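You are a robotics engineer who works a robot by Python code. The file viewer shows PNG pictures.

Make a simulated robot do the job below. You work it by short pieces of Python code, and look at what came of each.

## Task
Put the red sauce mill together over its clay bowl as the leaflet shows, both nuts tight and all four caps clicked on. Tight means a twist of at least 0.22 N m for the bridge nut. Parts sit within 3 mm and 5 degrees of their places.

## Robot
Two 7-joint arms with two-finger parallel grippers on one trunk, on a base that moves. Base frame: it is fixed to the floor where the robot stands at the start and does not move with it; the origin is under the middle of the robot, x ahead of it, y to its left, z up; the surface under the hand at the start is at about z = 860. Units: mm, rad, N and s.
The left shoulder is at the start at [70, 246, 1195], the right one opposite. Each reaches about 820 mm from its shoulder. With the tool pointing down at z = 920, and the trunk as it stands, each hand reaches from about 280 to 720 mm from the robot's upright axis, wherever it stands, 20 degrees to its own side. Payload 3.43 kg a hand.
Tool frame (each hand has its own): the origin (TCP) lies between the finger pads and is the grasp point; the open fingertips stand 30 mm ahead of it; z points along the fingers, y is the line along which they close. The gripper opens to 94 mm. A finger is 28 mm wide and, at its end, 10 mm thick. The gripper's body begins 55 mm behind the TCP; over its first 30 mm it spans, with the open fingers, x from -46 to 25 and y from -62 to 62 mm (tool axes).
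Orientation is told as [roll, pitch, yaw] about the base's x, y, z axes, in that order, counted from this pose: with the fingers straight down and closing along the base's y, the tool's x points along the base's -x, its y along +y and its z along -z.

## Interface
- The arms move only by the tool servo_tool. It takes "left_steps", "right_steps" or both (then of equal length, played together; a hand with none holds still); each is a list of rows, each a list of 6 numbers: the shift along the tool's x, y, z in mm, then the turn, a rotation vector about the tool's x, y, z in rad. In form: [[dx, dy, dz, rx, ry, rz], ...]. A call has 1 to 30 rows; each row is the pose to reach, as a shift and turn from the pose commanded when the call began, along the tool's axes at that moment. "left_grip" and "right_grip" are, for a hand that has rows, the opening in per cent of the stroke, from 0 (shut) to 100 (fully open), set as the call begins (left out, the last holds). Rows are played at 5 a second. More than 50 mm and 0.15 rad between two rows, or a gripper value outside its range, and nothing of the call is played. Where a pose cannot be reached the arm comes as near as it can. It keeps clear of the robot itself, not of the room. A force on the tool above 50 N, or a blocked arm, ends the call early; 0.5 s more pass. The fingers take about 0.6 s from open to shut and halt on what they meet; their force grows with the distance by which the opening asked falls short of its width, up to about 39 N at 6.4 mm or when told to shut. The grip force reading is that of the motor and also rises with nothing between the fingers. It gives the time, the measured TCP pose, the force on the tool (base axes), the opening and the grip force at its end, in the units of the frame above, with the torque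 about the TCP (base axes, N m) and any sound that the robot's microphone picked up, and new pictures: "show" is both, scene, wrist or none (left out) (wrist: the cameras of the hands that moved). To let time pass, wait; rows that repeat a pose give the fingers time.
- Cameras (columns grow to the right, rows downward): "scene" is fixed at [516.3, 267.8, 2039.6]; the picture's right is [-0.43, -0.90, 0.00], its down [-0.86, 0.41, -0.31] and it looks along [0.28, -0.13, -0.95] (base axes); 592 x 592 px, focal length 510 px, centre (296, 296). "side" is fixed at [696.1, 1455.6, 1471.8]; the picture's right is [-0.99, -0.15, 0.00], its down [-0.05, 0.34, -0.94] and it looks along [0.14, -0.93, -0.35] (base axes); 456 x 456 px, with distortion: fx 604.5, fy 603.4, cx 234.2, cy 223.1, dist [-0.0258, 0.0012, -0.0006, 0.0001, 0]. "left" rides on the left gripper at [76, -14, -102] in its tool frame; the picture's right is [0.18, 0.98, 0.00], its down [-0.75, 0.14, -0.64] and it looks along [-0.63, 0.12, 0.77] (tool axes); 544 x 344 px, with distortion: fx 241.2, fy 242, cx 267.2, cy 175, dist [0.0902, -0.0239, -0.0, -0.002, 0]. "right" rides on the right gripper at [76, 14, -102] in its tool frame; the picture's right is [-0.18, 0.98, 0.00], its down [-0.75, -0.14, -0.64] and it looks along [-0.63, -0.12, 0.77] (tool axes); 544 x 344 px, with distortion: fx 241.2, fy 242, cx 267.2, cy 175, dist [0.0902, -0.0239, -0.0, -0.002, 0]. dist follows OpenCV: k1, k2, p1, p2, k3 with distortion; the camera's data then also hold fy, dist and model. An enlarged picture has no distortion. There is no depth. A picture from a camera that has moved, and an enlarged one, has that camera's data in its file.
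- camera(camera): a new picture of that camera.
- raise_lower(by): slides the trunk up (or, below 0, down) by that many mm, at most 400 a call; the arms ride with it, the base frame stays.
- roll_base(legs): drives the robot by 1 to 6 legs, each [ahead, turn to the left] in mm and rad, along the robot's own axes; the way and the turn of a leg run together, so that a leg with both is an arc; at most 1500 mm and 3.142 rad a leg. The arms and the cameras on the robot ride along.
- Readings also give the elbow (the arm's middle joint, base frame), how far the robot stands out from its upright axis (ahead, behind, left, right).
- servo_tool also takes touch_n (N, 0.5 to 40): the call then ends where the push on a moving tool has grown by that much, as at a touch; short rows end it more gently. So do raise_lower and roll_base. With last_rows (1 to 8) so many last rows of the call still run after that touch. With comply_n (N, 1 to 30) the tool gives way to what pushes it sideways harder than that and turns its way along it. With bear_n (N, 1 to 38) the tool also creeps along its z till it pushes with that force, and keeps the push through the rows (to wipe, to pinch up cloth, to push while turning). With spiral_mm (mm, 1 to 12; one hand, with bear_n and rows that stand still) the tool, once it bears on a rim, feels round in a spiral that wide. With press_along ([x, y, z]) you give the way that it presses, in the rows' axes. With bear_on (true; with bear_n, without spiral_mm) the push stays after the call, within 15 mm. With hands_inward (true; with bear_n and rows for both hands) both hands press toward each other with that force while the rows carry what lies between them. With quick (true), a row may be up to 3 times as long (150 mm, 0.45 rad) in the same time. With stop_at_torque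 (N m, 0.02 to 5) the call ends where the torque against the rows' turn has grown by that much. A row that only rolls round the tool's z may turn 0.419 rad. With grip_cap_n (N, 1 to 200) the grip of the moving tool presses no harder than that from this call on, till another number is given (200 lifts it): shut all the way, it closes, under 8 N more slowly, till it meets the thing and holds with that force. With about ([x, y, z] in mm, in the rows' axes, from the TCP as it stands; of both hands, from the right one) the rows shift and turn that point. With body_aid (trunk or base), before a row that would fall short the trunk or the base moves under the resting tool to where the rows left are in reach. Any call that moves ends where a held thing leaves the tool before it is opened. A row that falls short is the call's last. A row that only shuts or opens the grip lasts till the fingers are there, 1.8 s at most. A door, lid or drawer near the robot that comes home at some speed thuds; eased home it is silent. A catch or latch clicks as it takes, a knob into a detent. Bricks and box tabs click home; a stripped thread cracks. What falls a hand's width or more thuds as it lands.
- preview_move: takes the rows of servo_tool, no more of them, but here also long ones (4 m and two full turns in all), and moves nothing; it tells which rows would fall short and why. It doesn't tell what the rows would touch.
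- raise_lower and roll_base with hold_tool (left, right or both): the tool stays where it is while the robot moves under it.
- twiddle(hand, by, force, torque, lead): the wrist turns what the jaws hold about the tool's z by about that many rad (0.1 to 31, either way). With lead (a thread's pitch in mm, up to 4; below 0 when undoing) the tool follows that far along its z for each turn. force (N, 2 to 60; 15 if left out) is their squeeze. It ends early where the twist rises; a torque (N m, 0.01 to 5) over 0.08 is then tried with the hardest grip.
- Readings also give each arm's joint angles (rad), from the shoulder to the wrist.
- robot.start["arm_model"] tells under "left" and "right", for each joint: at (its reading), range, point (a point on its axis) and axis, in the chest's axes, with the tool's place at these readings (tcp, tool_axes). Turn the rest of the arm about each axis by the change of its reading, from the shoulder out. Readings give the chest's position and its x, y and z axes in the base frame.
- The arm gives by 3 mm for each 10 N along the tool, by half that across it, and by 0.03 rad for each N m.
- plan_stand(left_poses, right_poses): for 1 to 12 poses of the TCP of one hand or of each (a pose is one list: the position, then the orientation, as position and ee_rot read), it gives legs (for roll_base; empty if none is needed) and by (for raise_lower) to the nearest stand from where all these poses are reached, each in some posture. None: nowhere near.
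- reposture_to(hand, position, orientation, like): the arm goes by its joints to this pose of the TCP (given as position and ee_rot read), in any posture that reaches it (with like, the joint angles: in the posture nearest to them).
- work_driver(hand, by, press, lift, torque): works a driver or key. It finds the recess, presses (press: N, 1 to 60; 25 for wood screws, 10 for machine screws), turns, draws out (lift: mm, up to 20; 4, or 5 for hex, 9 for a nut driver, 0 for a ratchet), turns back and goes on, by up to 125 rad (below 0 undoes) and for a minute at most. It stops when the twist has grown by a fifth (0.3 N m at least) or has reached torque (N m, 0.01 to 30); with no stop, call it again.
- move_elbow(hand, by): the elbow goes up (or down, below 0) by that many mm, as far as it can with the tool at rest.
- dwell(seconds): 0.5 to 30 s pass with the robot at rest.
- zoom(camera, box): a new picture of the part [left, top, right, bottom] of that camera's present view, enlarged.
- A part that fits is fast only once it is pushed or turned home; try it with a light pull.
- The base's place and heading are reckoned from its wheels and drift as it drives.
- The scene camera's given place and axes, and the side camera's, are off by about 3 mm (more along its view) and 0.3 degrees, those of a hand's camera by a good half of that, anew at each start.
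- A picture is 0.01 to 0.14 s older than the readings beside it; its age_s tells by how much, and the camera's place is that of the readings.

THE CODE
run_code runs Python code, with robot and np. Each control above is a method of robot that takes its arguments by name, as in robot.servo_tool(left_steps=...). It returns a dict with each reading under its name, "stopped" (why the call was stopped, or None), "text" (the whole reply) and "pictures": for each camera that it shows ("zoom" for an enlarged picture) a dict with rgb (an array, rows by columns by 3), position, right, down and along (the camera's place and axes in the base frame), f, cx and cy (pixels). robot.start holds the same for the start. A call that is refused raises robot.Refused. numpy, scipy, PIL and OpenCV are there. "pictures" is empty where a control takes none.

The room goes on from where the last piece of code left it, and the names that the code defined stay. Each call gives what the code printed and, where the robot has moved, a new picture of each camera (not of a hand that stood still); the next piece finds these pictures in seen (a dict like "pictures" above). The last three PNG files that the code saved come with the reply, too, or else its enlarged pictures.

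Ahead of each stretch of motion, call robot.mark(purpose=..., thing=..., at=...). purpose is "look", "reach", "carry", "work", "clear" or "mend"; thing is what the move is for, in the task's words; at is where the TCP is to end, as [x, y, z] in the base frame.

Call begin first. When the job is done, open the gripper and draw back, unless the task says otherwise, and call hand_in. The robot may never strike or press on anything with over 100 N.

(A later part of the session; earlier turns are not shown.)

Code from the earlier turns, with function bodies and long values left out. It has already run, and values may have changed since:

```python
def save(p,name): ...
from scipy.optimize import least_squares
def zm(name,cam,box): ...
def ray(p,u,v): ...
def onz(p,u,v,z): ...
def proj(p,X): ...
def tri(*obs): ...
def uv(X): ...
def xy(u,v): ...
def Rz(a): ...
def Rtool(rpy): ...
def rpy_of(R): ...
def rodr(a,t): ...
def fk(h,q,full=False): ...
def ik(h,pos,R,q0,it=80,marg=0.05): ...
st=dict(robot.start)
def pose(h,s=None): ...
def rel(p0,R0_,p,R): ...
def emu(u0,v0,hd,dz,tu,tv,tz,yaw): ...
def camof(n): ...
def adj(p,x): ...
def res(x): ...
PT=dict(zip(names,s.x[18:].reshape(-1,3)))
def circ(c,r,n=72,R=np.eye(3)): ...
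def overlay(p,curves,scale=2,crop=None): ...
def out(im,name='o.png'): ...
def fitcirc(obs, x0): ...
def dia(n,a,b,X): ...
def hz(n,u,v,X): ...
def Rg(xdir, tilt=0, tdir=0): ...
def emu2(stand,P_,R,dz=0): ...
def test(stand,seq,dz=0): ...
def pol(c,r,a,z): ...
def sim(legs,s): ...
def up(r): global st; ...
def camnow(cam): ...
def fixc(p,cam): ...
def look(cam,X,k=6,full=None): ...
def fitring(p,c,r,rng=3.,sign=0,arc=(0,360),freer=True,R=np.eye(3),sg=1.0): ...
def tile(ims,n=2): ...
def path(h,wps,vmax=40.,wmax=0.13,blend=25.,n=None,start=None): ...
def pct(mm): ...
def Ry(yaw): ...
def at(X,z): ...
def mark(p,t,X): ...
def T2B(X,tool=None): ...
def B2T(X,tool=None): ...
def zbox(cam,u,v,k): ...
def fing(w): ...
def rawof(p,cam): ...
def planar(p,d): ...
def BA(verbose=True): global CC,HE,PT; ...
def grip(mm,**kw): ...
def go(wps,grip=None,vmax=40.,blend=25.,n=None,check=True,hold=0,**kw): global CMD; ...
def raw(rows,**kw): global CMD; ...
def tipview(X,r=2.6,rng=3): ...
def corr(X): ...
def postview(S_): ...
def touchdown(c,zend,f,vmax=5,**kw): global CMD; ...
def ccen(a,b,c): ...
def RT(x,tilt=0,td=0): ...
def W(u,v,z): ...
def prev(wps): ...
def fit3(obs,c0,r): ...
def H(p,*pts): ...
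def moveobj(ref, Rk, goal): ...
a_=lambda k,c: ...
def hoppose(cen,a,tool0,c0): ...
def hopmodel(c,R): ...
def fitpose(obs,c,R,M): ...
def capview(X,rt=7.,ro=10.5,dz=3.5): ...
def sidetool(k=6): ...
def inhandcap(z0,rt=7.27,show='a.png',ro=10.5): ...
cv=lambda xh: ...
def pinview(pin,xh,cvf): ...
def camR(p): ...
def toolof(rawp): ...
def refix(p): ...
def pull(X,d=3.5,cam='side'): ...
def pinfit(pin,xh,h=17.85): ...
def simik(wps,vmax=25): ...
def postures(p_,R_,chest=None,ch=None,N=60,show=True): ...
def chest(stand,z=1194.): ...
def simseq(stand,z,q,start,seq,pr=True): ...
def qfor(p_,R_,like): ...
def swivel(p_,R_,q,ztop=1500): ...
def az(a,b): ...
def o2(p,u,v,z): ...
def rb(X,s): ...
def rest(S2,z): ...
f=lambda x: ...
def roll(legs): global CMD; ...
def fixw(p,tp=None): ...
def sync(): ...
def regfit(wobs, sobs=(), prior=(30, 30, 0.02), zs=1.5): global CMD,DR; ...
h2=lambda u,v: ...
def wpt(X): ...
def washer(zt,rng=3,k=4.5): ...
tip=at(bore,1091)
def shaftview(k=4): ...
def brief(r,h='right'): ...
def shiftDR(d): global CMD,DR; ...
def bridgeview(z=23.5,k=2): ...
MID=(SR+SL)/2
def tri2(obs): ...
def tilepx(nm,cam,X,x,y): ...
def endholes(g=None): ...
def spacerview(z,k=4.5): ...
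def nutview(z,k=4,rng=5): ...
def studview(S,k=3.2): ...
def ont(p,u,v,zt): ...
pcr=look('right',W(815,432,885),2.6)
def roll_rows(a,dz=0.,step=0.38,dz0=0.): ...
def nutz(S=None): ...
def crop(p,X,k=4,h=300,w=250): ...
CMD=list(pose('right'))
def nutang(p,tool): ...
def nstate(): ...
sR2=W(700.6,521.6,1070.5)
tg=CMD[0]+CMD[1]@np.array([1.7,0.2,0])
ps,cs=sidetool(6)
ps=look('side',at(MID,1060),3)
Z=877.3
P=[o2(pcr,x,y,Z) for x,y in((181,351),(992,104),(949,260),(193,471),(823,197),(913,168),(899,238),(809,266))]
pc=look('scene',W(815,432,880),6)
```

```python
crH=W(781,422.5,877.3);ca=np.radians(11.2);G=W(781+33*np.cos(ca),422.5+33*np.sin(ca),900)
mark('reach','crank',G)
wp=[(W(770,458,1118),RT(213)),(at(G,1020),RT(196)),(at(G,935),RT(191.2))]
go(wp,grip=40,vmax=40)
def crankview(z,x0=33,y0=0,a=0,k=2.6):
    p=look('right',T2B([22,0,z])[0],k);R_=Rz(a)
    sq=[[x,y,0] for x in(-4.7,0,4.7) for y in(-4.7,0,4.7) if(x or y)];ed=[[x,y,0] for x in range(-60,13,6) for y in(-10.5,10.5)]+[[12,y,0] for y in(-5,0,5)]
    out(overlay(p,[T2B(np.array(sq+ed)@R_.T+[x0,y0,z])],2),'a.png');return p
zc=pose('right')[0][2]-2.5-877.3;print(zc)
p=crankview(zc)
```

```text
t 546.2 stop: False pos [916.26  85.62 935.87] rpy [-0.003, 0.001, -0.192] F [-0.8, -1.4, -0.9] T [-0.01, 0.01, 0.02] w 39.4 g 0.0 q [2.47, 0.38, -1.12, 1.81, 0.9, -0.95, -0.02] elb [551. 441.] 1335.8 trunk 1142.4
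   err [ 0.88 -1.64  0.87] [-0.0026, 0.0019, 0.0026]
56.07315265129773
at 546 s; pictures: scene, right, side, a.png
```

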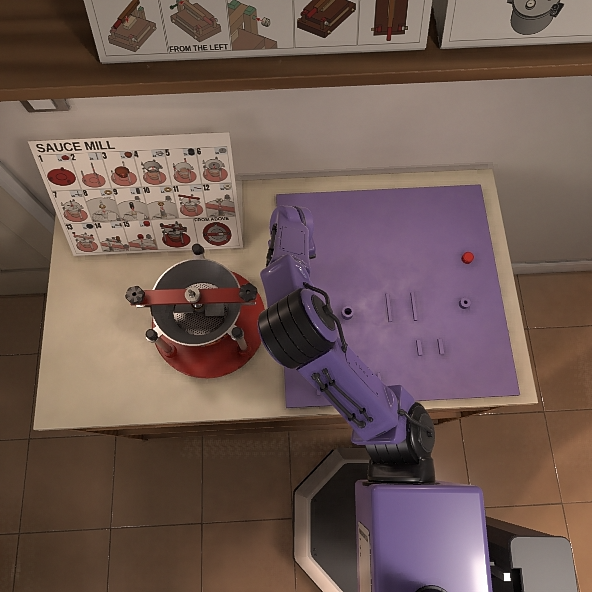

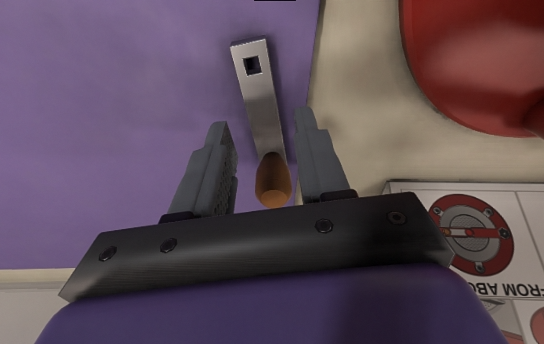

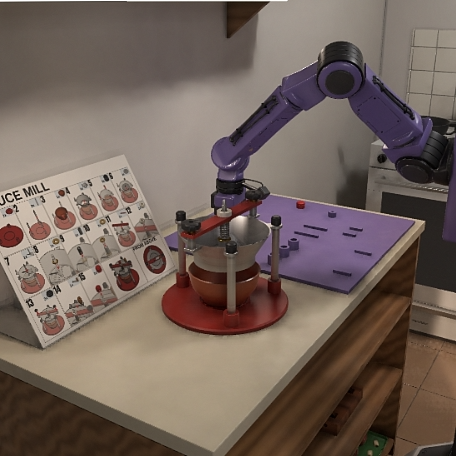

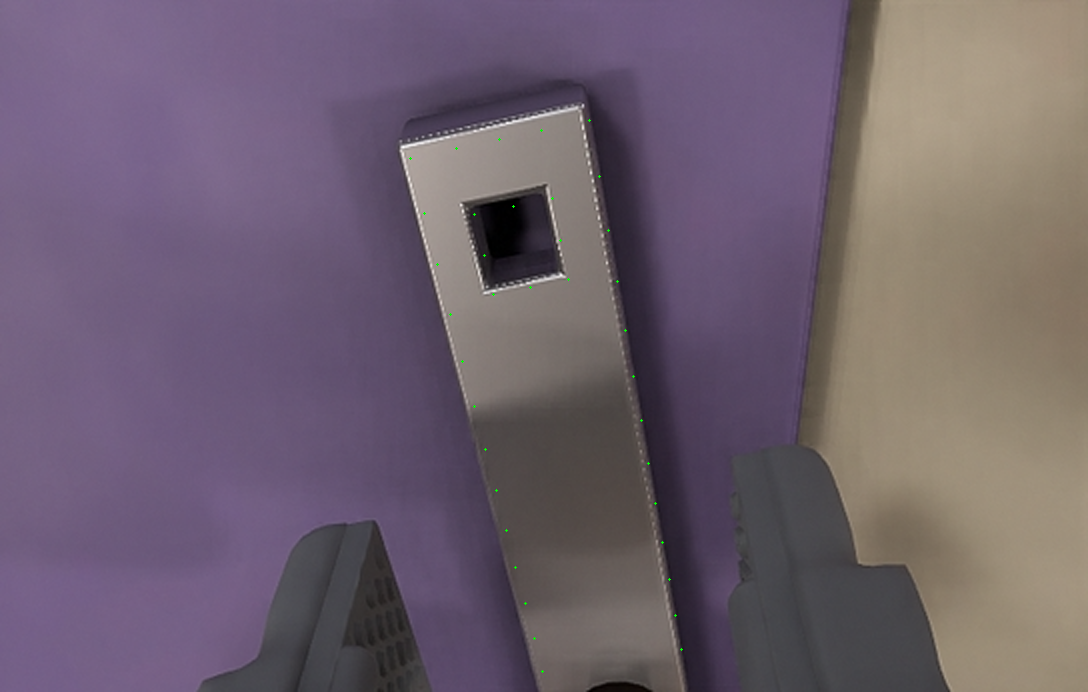

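```python
tg=CMD[0]+CMD[1]@np.array([0.5,-0.6,0])
touchdown(tg,900.8,3,vmax=8)
grip(0,grip_cap_n=200)
zc=pose('right')[0][2]-2.8-876.8;print(zc)
p=crankview(zc)
```

```text
t 548.2 stop: False pos [913.96  85.87 900.53] rpy [-0.0, 0.0, -0.191] F [-0.1, -0.4, -0.3] T [-0.02, -0.01, -0.03] w 39.4 g 0.0 q [2.43, 0.44, -1.07, 1.8, 0.9, -0.86, -0.07] elb [572. 441.] 1322.9 trunk 1142.4
   err [-0.82 -0.9  -0.27] [-0.0004, 0.0002, 0.0037]
t 548.9 stop: False pos [914.16  85.93 900.32] rpy [0.0, 0.0, -0.191] F [0.0, 0.1, -0.4] T [0.0, 0.0, 0.0] w 20.9 g 39.5 q [2.43, 0.44, -1.07, 1.8, 0.9, -0.86, -0.07] elb [572. 441.] 1322.9 trunk 1142.4
20.71788370235936
at 549 s; pictures: scene, right, side, a.png
```

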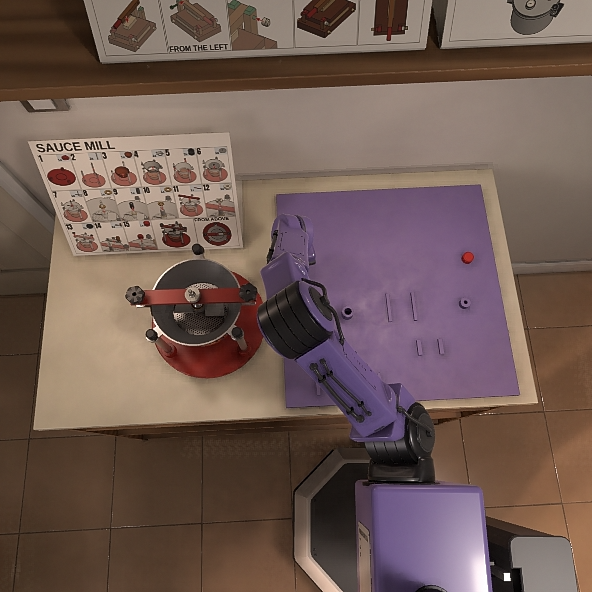

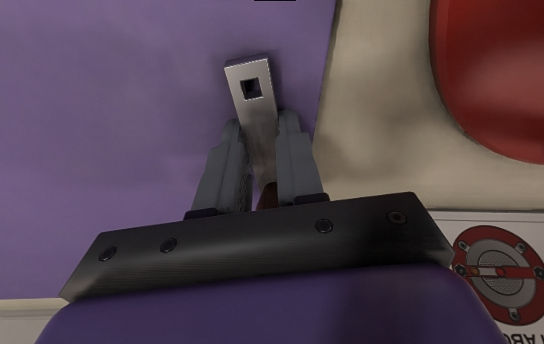

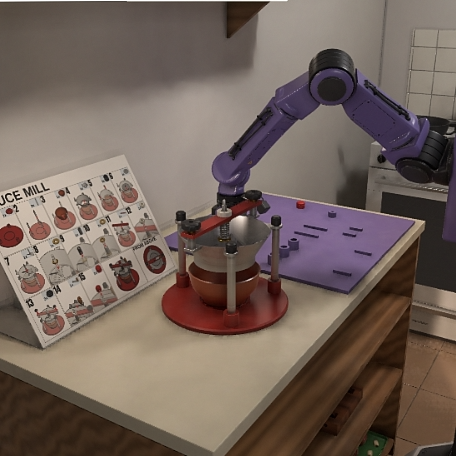

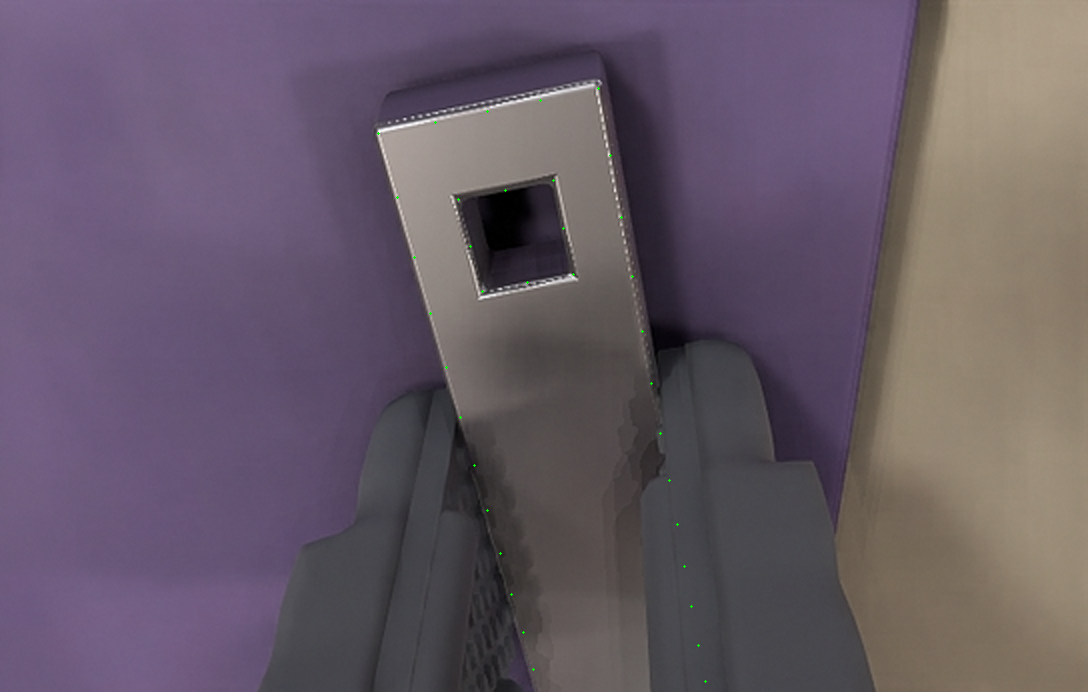

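```python
HX=np.array([33.0,-0.1,0]);Rc=RT(88.3);tip2=W(703.5,634.3,1091)
print(uv(tip),tip2)
tg=at(tip2,1136)-Rc@HX
mark('carry','crank',at(tg,1100))
go([(at(CMD[0],975),None),(W(800,450,1120),RT(165)),(W(740,550,1152),RT(118)),(tg,Rc)],vmax=38)
def crank2(k=4.5):
    tp,tR=pose('right');pw=look('right',T2B([33,0,32])[0],k);ps=look('side',at(tip,1090),6)
    sq=lambda z,h:T2B(np.array([[x,y,z] for x in(-h,0,h) for y in(-h,0,h) if(x or y)])+HX)
    ax=T2B([HX+[0,0,z] for z in range(20,75,5)])
    out(overlay(pw,[sq(20.7,4.7),ax],2),'a.png');out(overlay(ps,[sq(20.7,4.7),ax],2),'c.png');return pw,ps
pw,ps=crank2()
pc=look('scene',at(tip,1100),6);out(overlay(pc,[T2B([HX+[0,0,20.7]])],2),'b.png')
```

```text
[704.69 634.17] [ 891.9   319.01 1091.  ]
t 553.2 stop: False pos [ 880.06  288.51 1134.22] rpy [0.004, -0.0, -1.987] F [0.3, -0.3, -0.9] T [0.0, -0.04, -0.01] w 20.9 g 39.3 q [2.4, -0.2, -1.18, 1.6, 1.28, -1.72, 2.46] elb [390. 480.] 1348.8 trunk 1142.1
   err [ 1.53 -0.32 -1.78] [-0.0019, -0.0032, 0.0034]
at 553 s; pictures: scene, right, side, a.png, c.png, b.png
```

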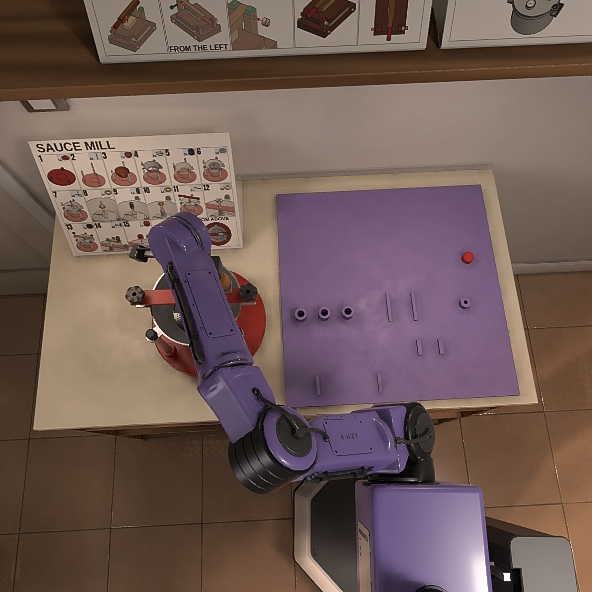

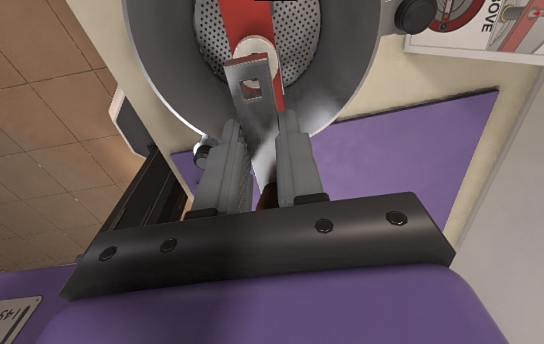

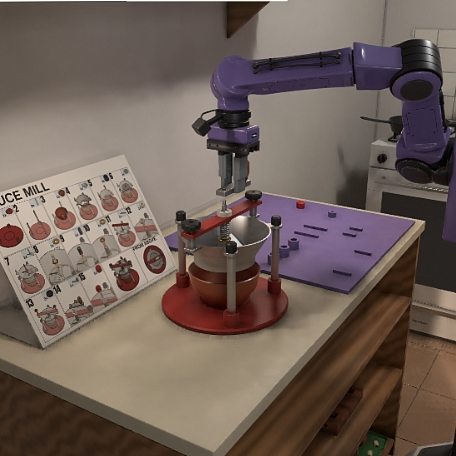

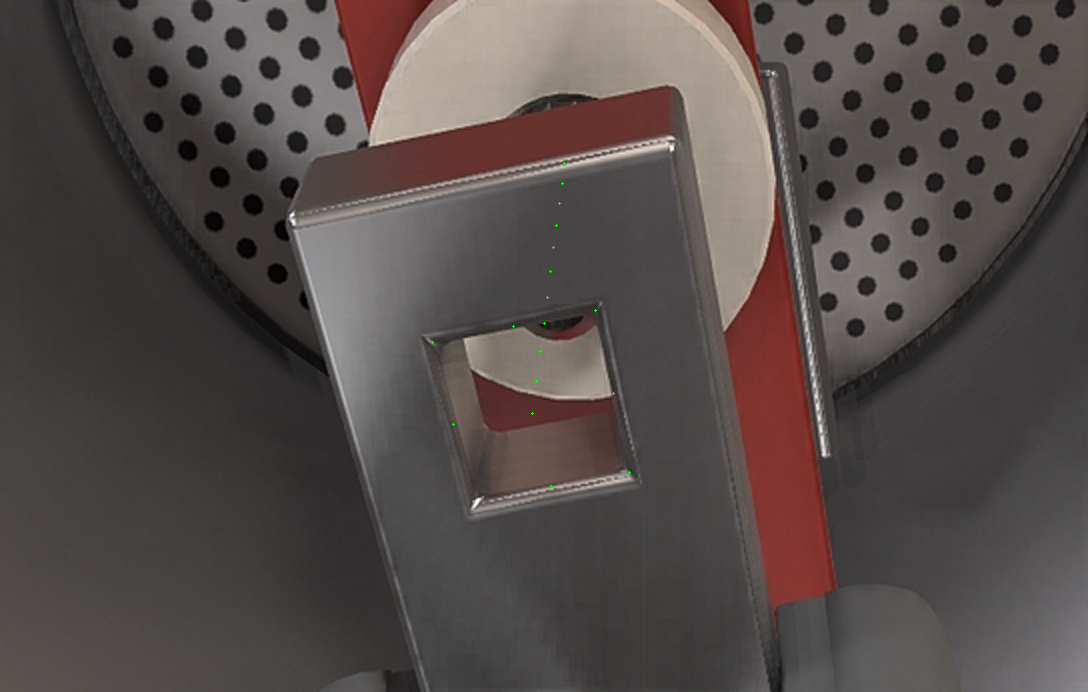

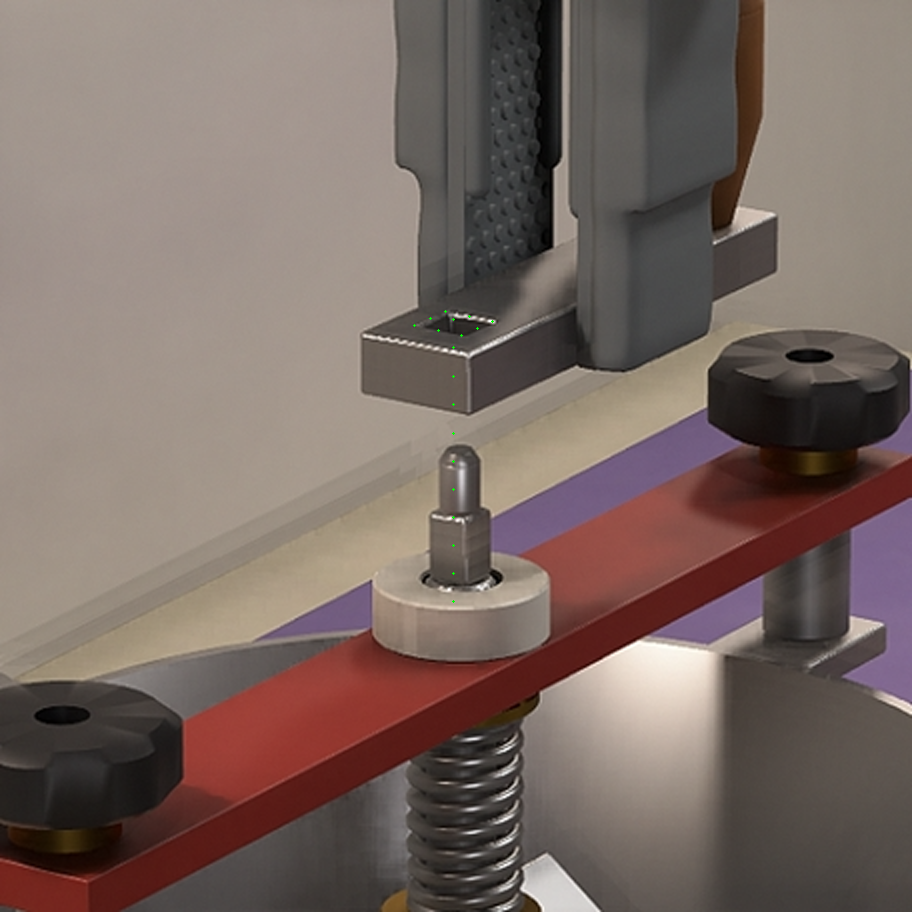

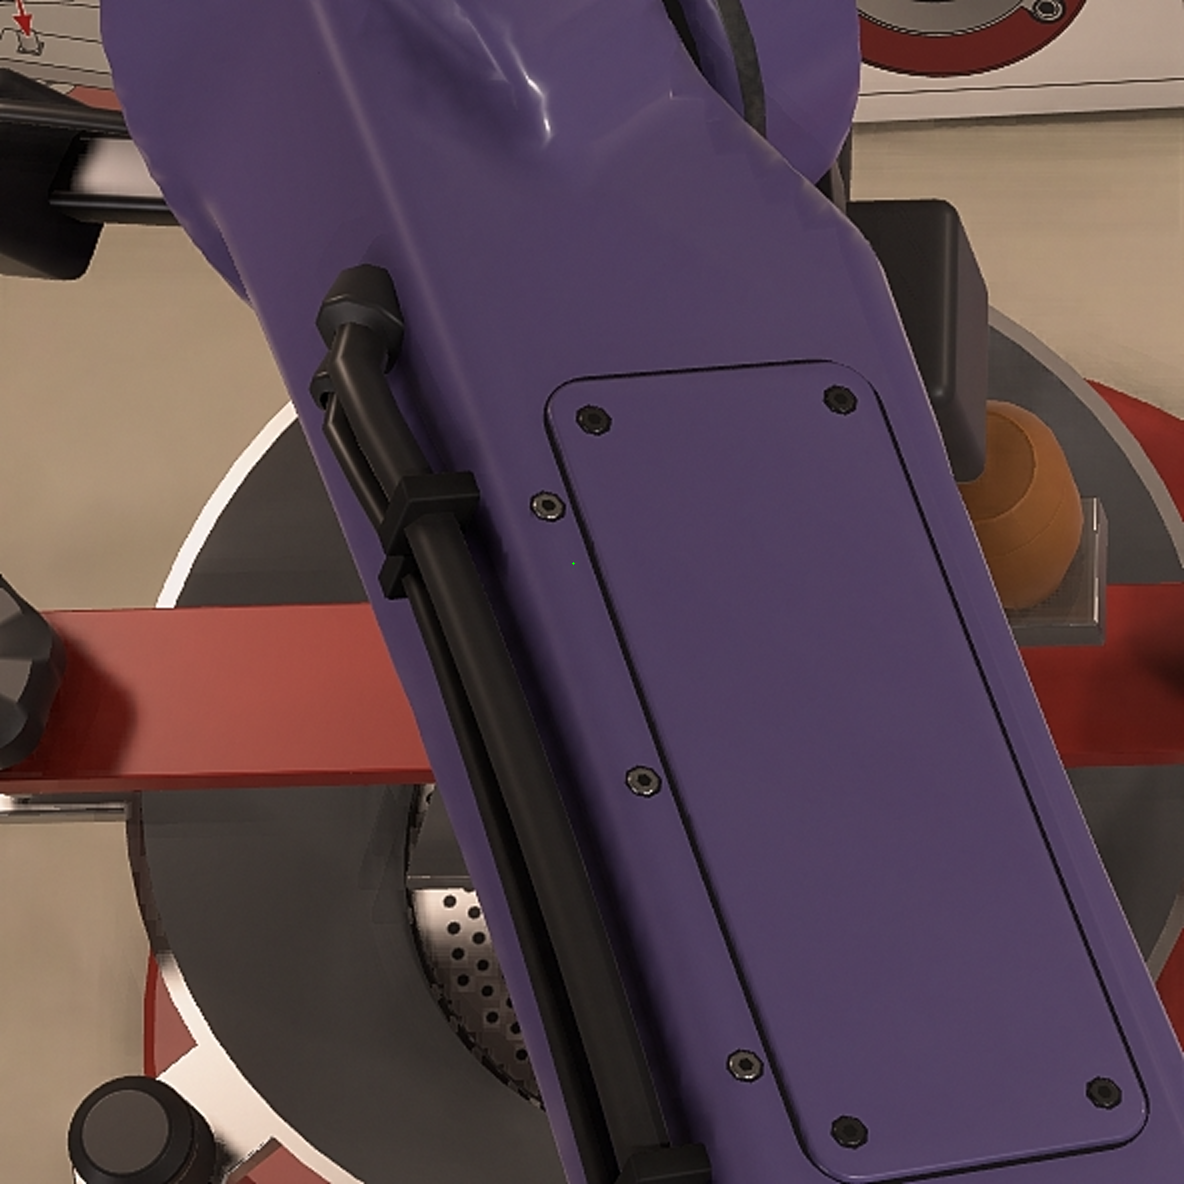

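```python
def fitcirc(p,pts,z,r=None):
    Q=np.array([ont(p,x,y,z) for x,y in pts])[:,:2]
    s=least_squares(lambda k:np.linalg.norm(Q-k[:2],axis=1)-(r or k[2]),[33,0,r or 10]);return s.x,s.fun
zs=pose('right')[0][2]-0.7-1067
print(zs,fitcirc(pw,[(370,135),(390,70),(430,8),(776,190),(768,110),(735,45),(755,280),(727,328),(570,400),(510,390),(472,370)],zs))
print('pin',fitcirc(pw,[(524,325),(540,335),(560,340),(580,335),(596,318)],zs-22.5,3.5))
```

```text
66.51734658745681 (array([31.8 ,  0.27, 15.27]), array([-0.28, -0.16,  0.24, -0.19,  0.14,  0.19, -0.23, -0.05,  0.09,  0.2 ,  0.05]))
pin (array([32.41,  0.18,  3.5 ]), array([-0.08, -0.03,  0.1 ,  0.09, -0.14]))
at 553 s; pictures: none, as the robot has not moved
```

```python
tg=CMD[0]+CMD[1]@np.array([-0.9,0.15,0])
touchdown(tg,CMD[0][2]-17,3,vmax=5)
pw,ps=crank2()
```

```text
t 554.7 stop: False pos [ 878.25  287.75 1117.89] rpy [0.002, 0.0, -1.987] F [-0.2, -0.3, -0.6] T [0.04, 0.0, 0.0] w 20.9 g 39.0 q [2.39, -0.21, -1.17, 1.63, 1.28, -1.67, 2.42] elb [390. 480.] 1344.3 trunk 1142.1
   err [-0.06 -0.2  -1.11] [-0.0006, -0.0019, 0.0041]
at 555 s; pictures: scene, right, side, a.png, c.png
```

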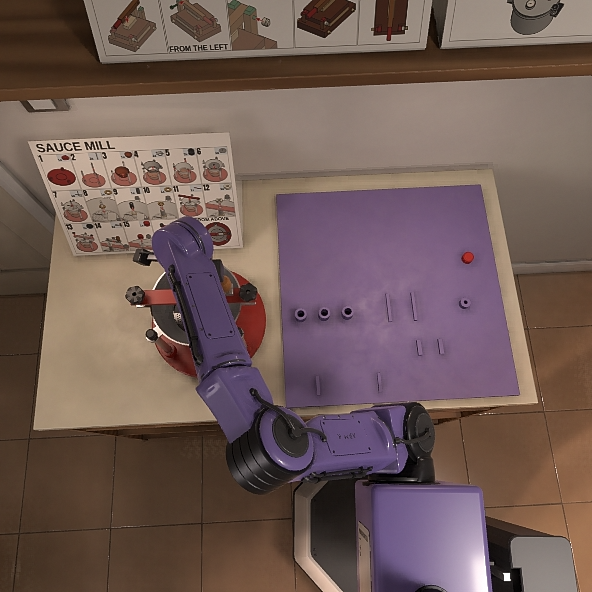

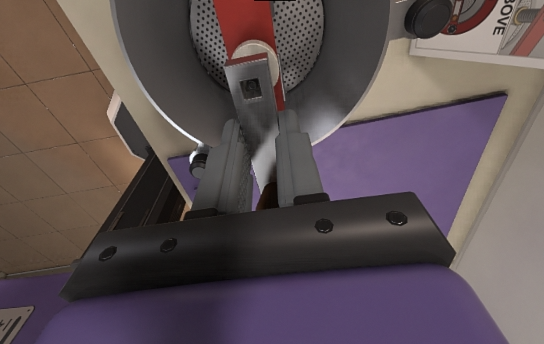

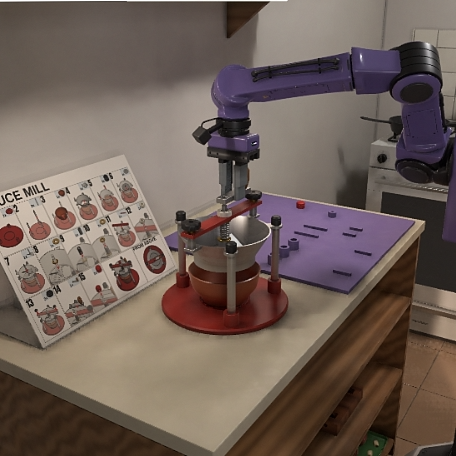

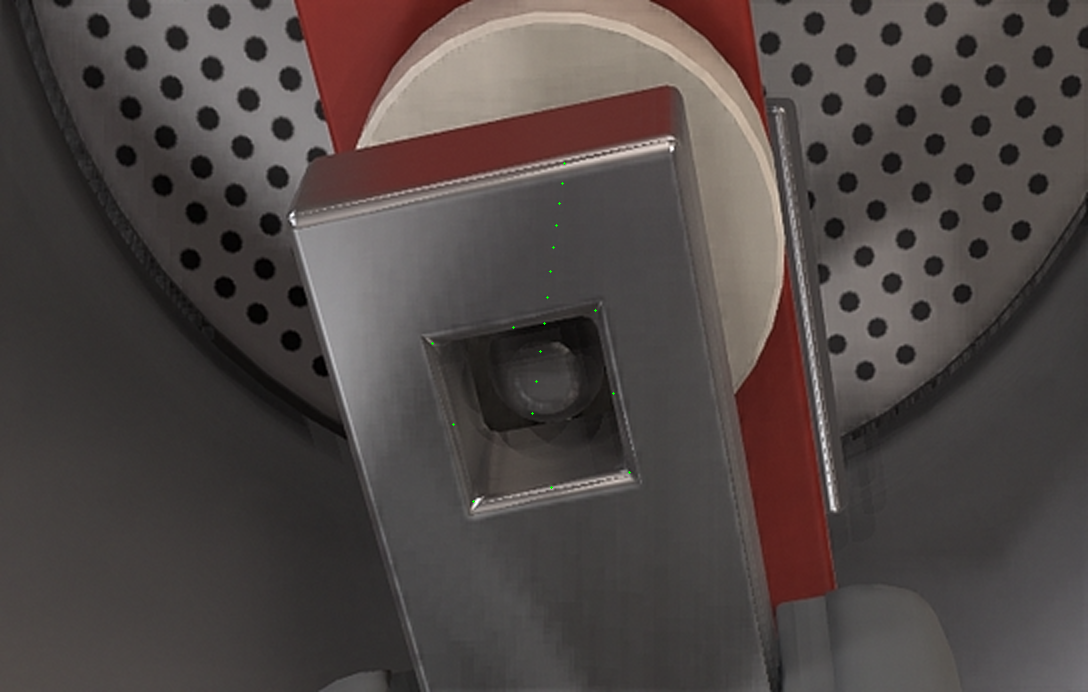

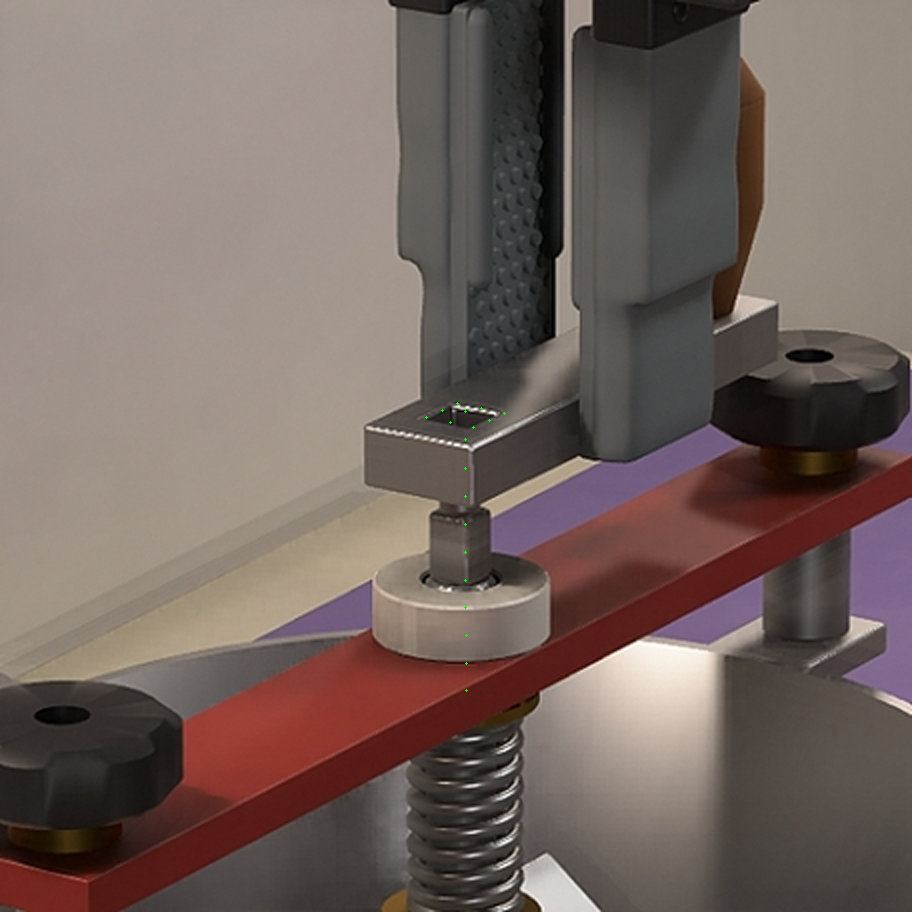

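```python
tg=CMD[0]+CMD[1]@np.array([-0.2,0.35,0])
touchdown(tg,1095,4,vmax=3.5)
pw,ps=crank2()
```

```text
t 557.1 stop: True pos [ 878.67  287.55 1100.65] rpy [0.002, 0.002, -1.988] F [-0.4, -0.6, 1.1] T [0.03, -0.02, 0.01] w 20.9 g 39.2 q [2.36, -0.21, -1.17, 1.66, 1.3, -1.63, 2.38] elb [390. 490.] 1337.9 trunk 1141.5
   > stopped in row 10 (right hand): the force on the tool changed by as much as was asked; the commanded pose now lies on the row's line, as far along as the tool got
   (cmd rebased)
at 557 s; pictures: scene, right, side, a.png, c.png
```

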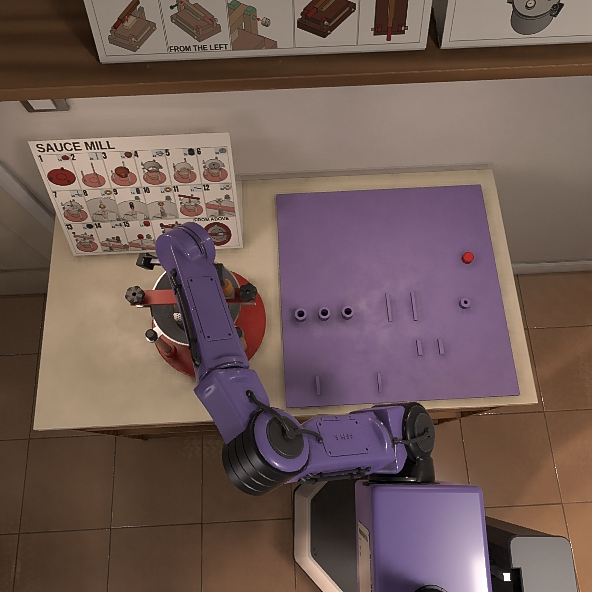

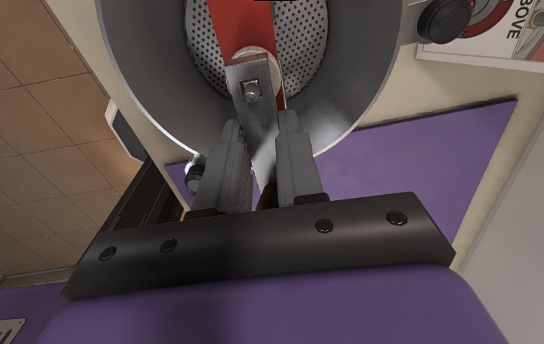

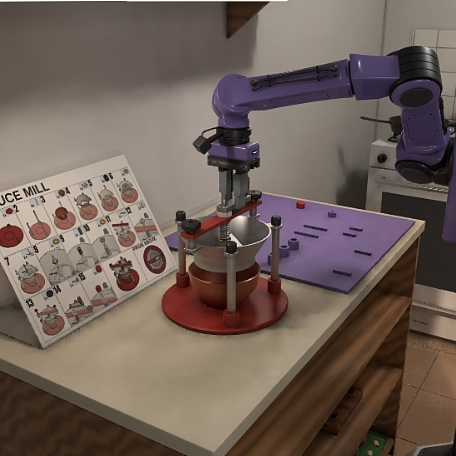

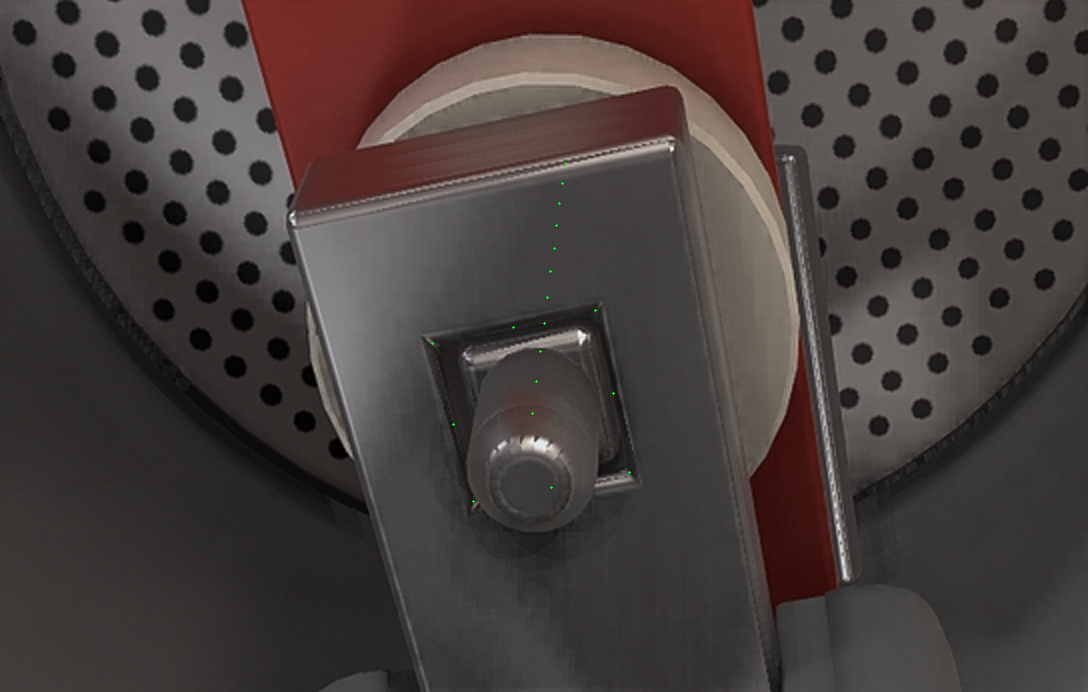

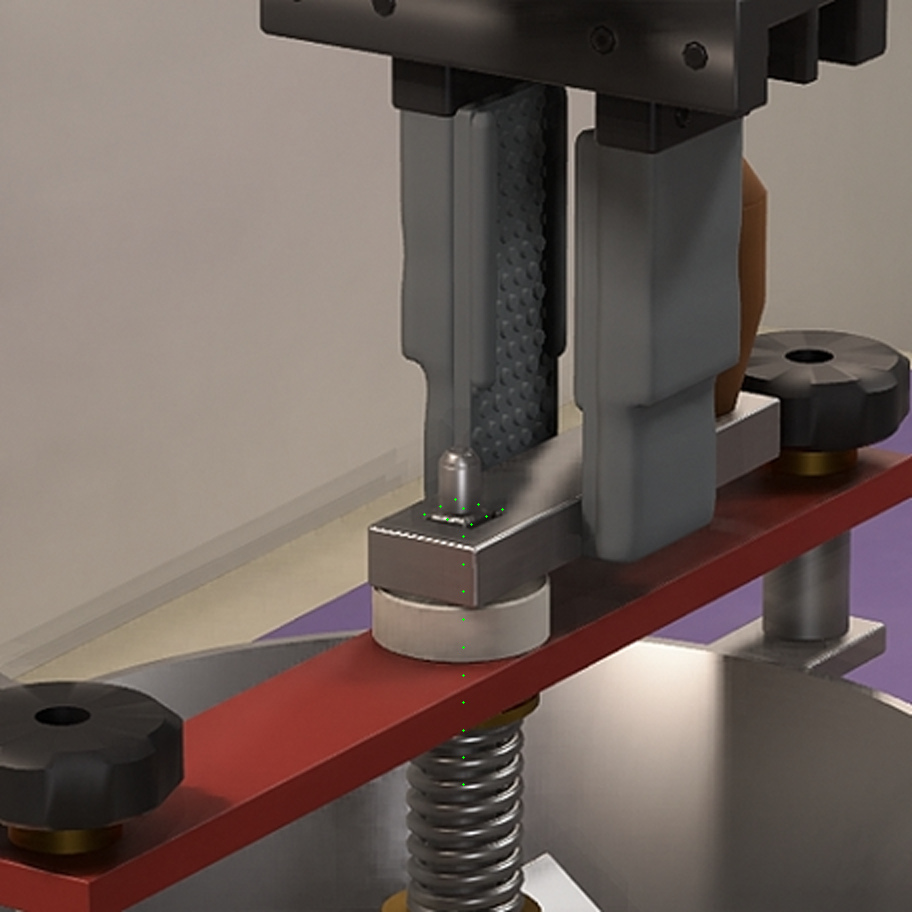

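```python
mark('clear','crank',at(CMD[0],1170))
grip(42)
ps=look('side',at(tip,1085)+W(0,-25,0)-W(0,0,0),6);out(overlay(ps,[],2),'b.png')
go([(at(CMD[0],1168),None)],vmax=32)
ps=look('side',at(tip,1085)+W(0,-25,0)-W(0,0,0),6);out(overlay(ps,[],2),'c.png')
pw=look('right',at(tip,1078)+W(0,-30,0)-W(0,0,0),2.6);out(overlay(pw,[],2),'a.png')
```

```text
t 557.7 stop: False pos [ 877.13  285.55 1099.73] rpy [0.004, 0.002, -1.989] F [0.4, -0.9, -0.4] T [-0.02, 0.0, -0.01] w 42.2 g 0.1 q [2.36, -0.21, -1.17, 1.67, 1.3, -1.63, 2.38] elb [387. 487.] 1336.5 trunk 1141.6
t 559.1 stop: False pos [ 877.74  287.92 1167.35] rpy [0.004, 0.002, -1.989] F [-0.3, 0.3, -0.1] T [0.02, 0.04, 0.0] w 42.2 g 0.0 q [2.46, -0.19, -1.2, 1.54, 1.27, -1.81, 2.53] elb [393. 472.] 1361.3 trunk 1141.6
   err [-0.8   0.3  -0.65] [0.0, -0.0042, 0.0019]
at 559 s; pictures: scene, right, side, b.png, c.png, a.png
```

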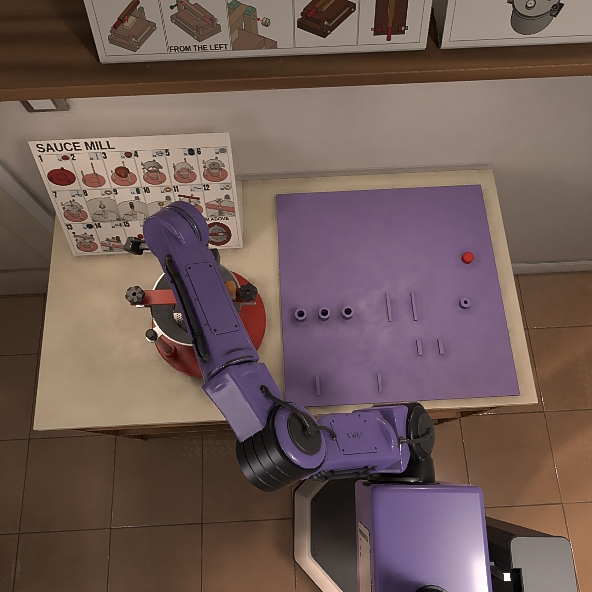

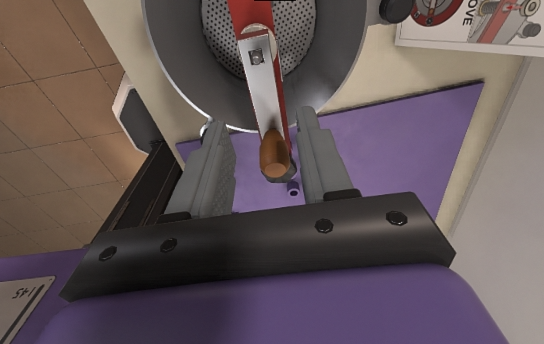

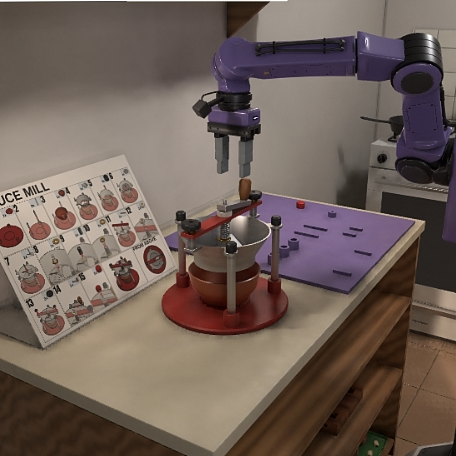

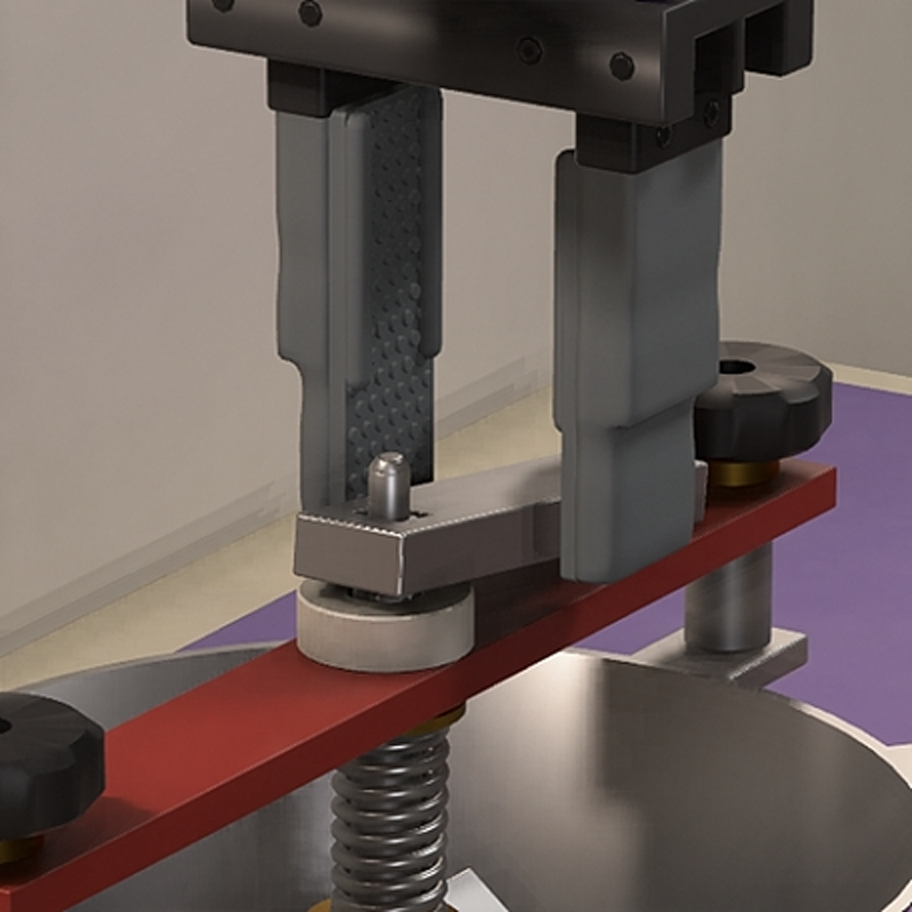

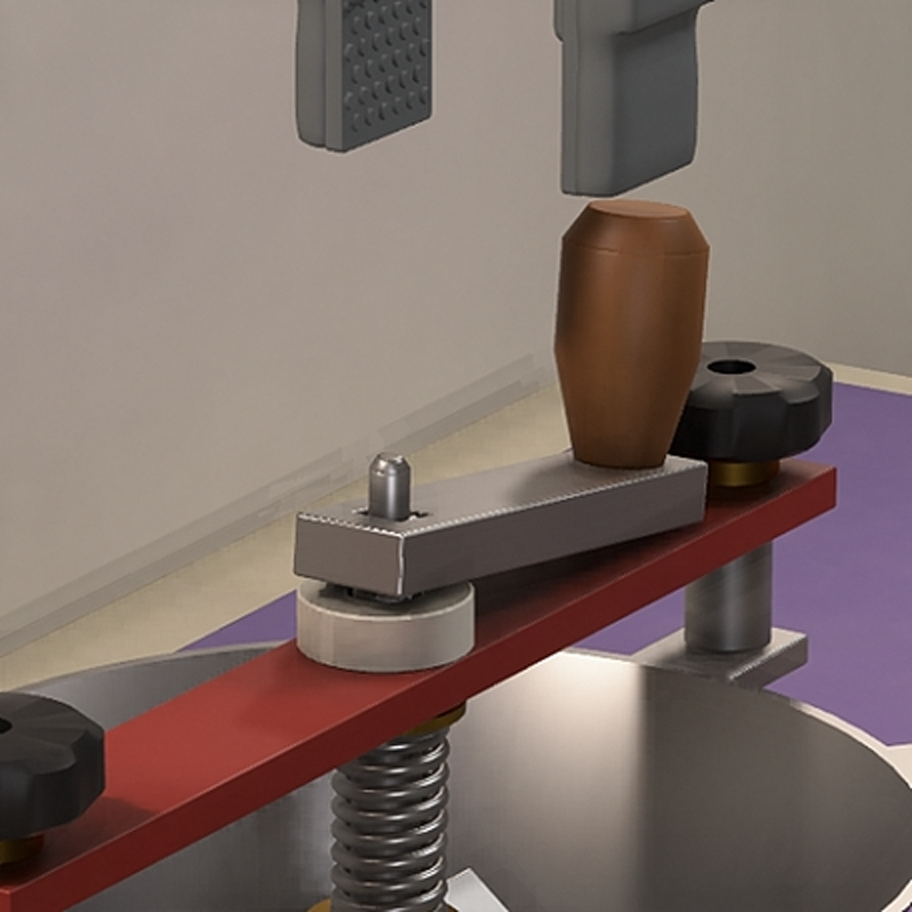

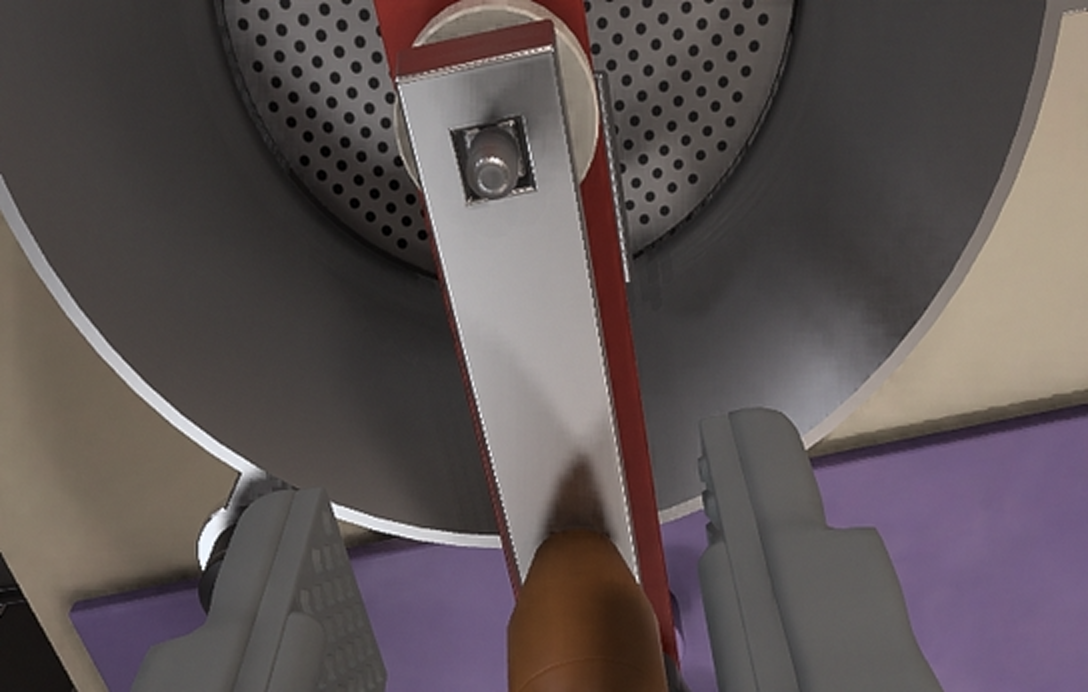

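```python
rc=PT['red']
mark('reach','red cap',at(rc,905))
wp=[(W(750,540,1178),RT(108)),(W(815,400,1140),RT(140)),(W(850,130,1000),RT(180)),(at(rc,936),RT(190))]
go(wp,grip=42,vmax=44)
def redview(z,k=4.5,rng=5):
    tR=pose('right')[1];p=look('right',T2B([0,0,z+3])[0],k);c,rr,s_=fitring(p,T2B([0,0,z])[0],9.0,rng,0,R=tR);print('top',B2T(c),round(rr,2),round(s_,2))
    out(overlay(p,[circ(c,rr,24,tR),circ(c+tR@[0,0,3.5],12.5,36,tR),circ(c+tR@[0,0,18.2],12.5,36,tR)],2),'a.png');return c
c=redview(pose('right')[0][2]-2.5-885)
ps,cs=sidetool(6);out(overlay(ps,cs+[circ(at(rc,885),9,24),circ(at(rc,866.8),12.5,24)],2),'b.png')
```

```text
t 563.7 stop: False pos [ 763.25 -312.71  934.03] rpy [0.001, -0.001, -0.212] F [-0.5, -0.1, -0.6] T [0.03, 0.01, -0.01] w 42.2 g 0.1 q [2.61, 1.14, -2.15, 1.53, 1.57, -1.42, -0.98] elb [686. 301.] 1235.4 trunk 1141.2
   err [ 0.98  0.23 -1.97] [0.001, -0.0016, 0.0036]
top [-2.51 -2.24 46.53] 8.95 0.22
at 564 s; pictures: scene, right, side, a.png, b.png
```

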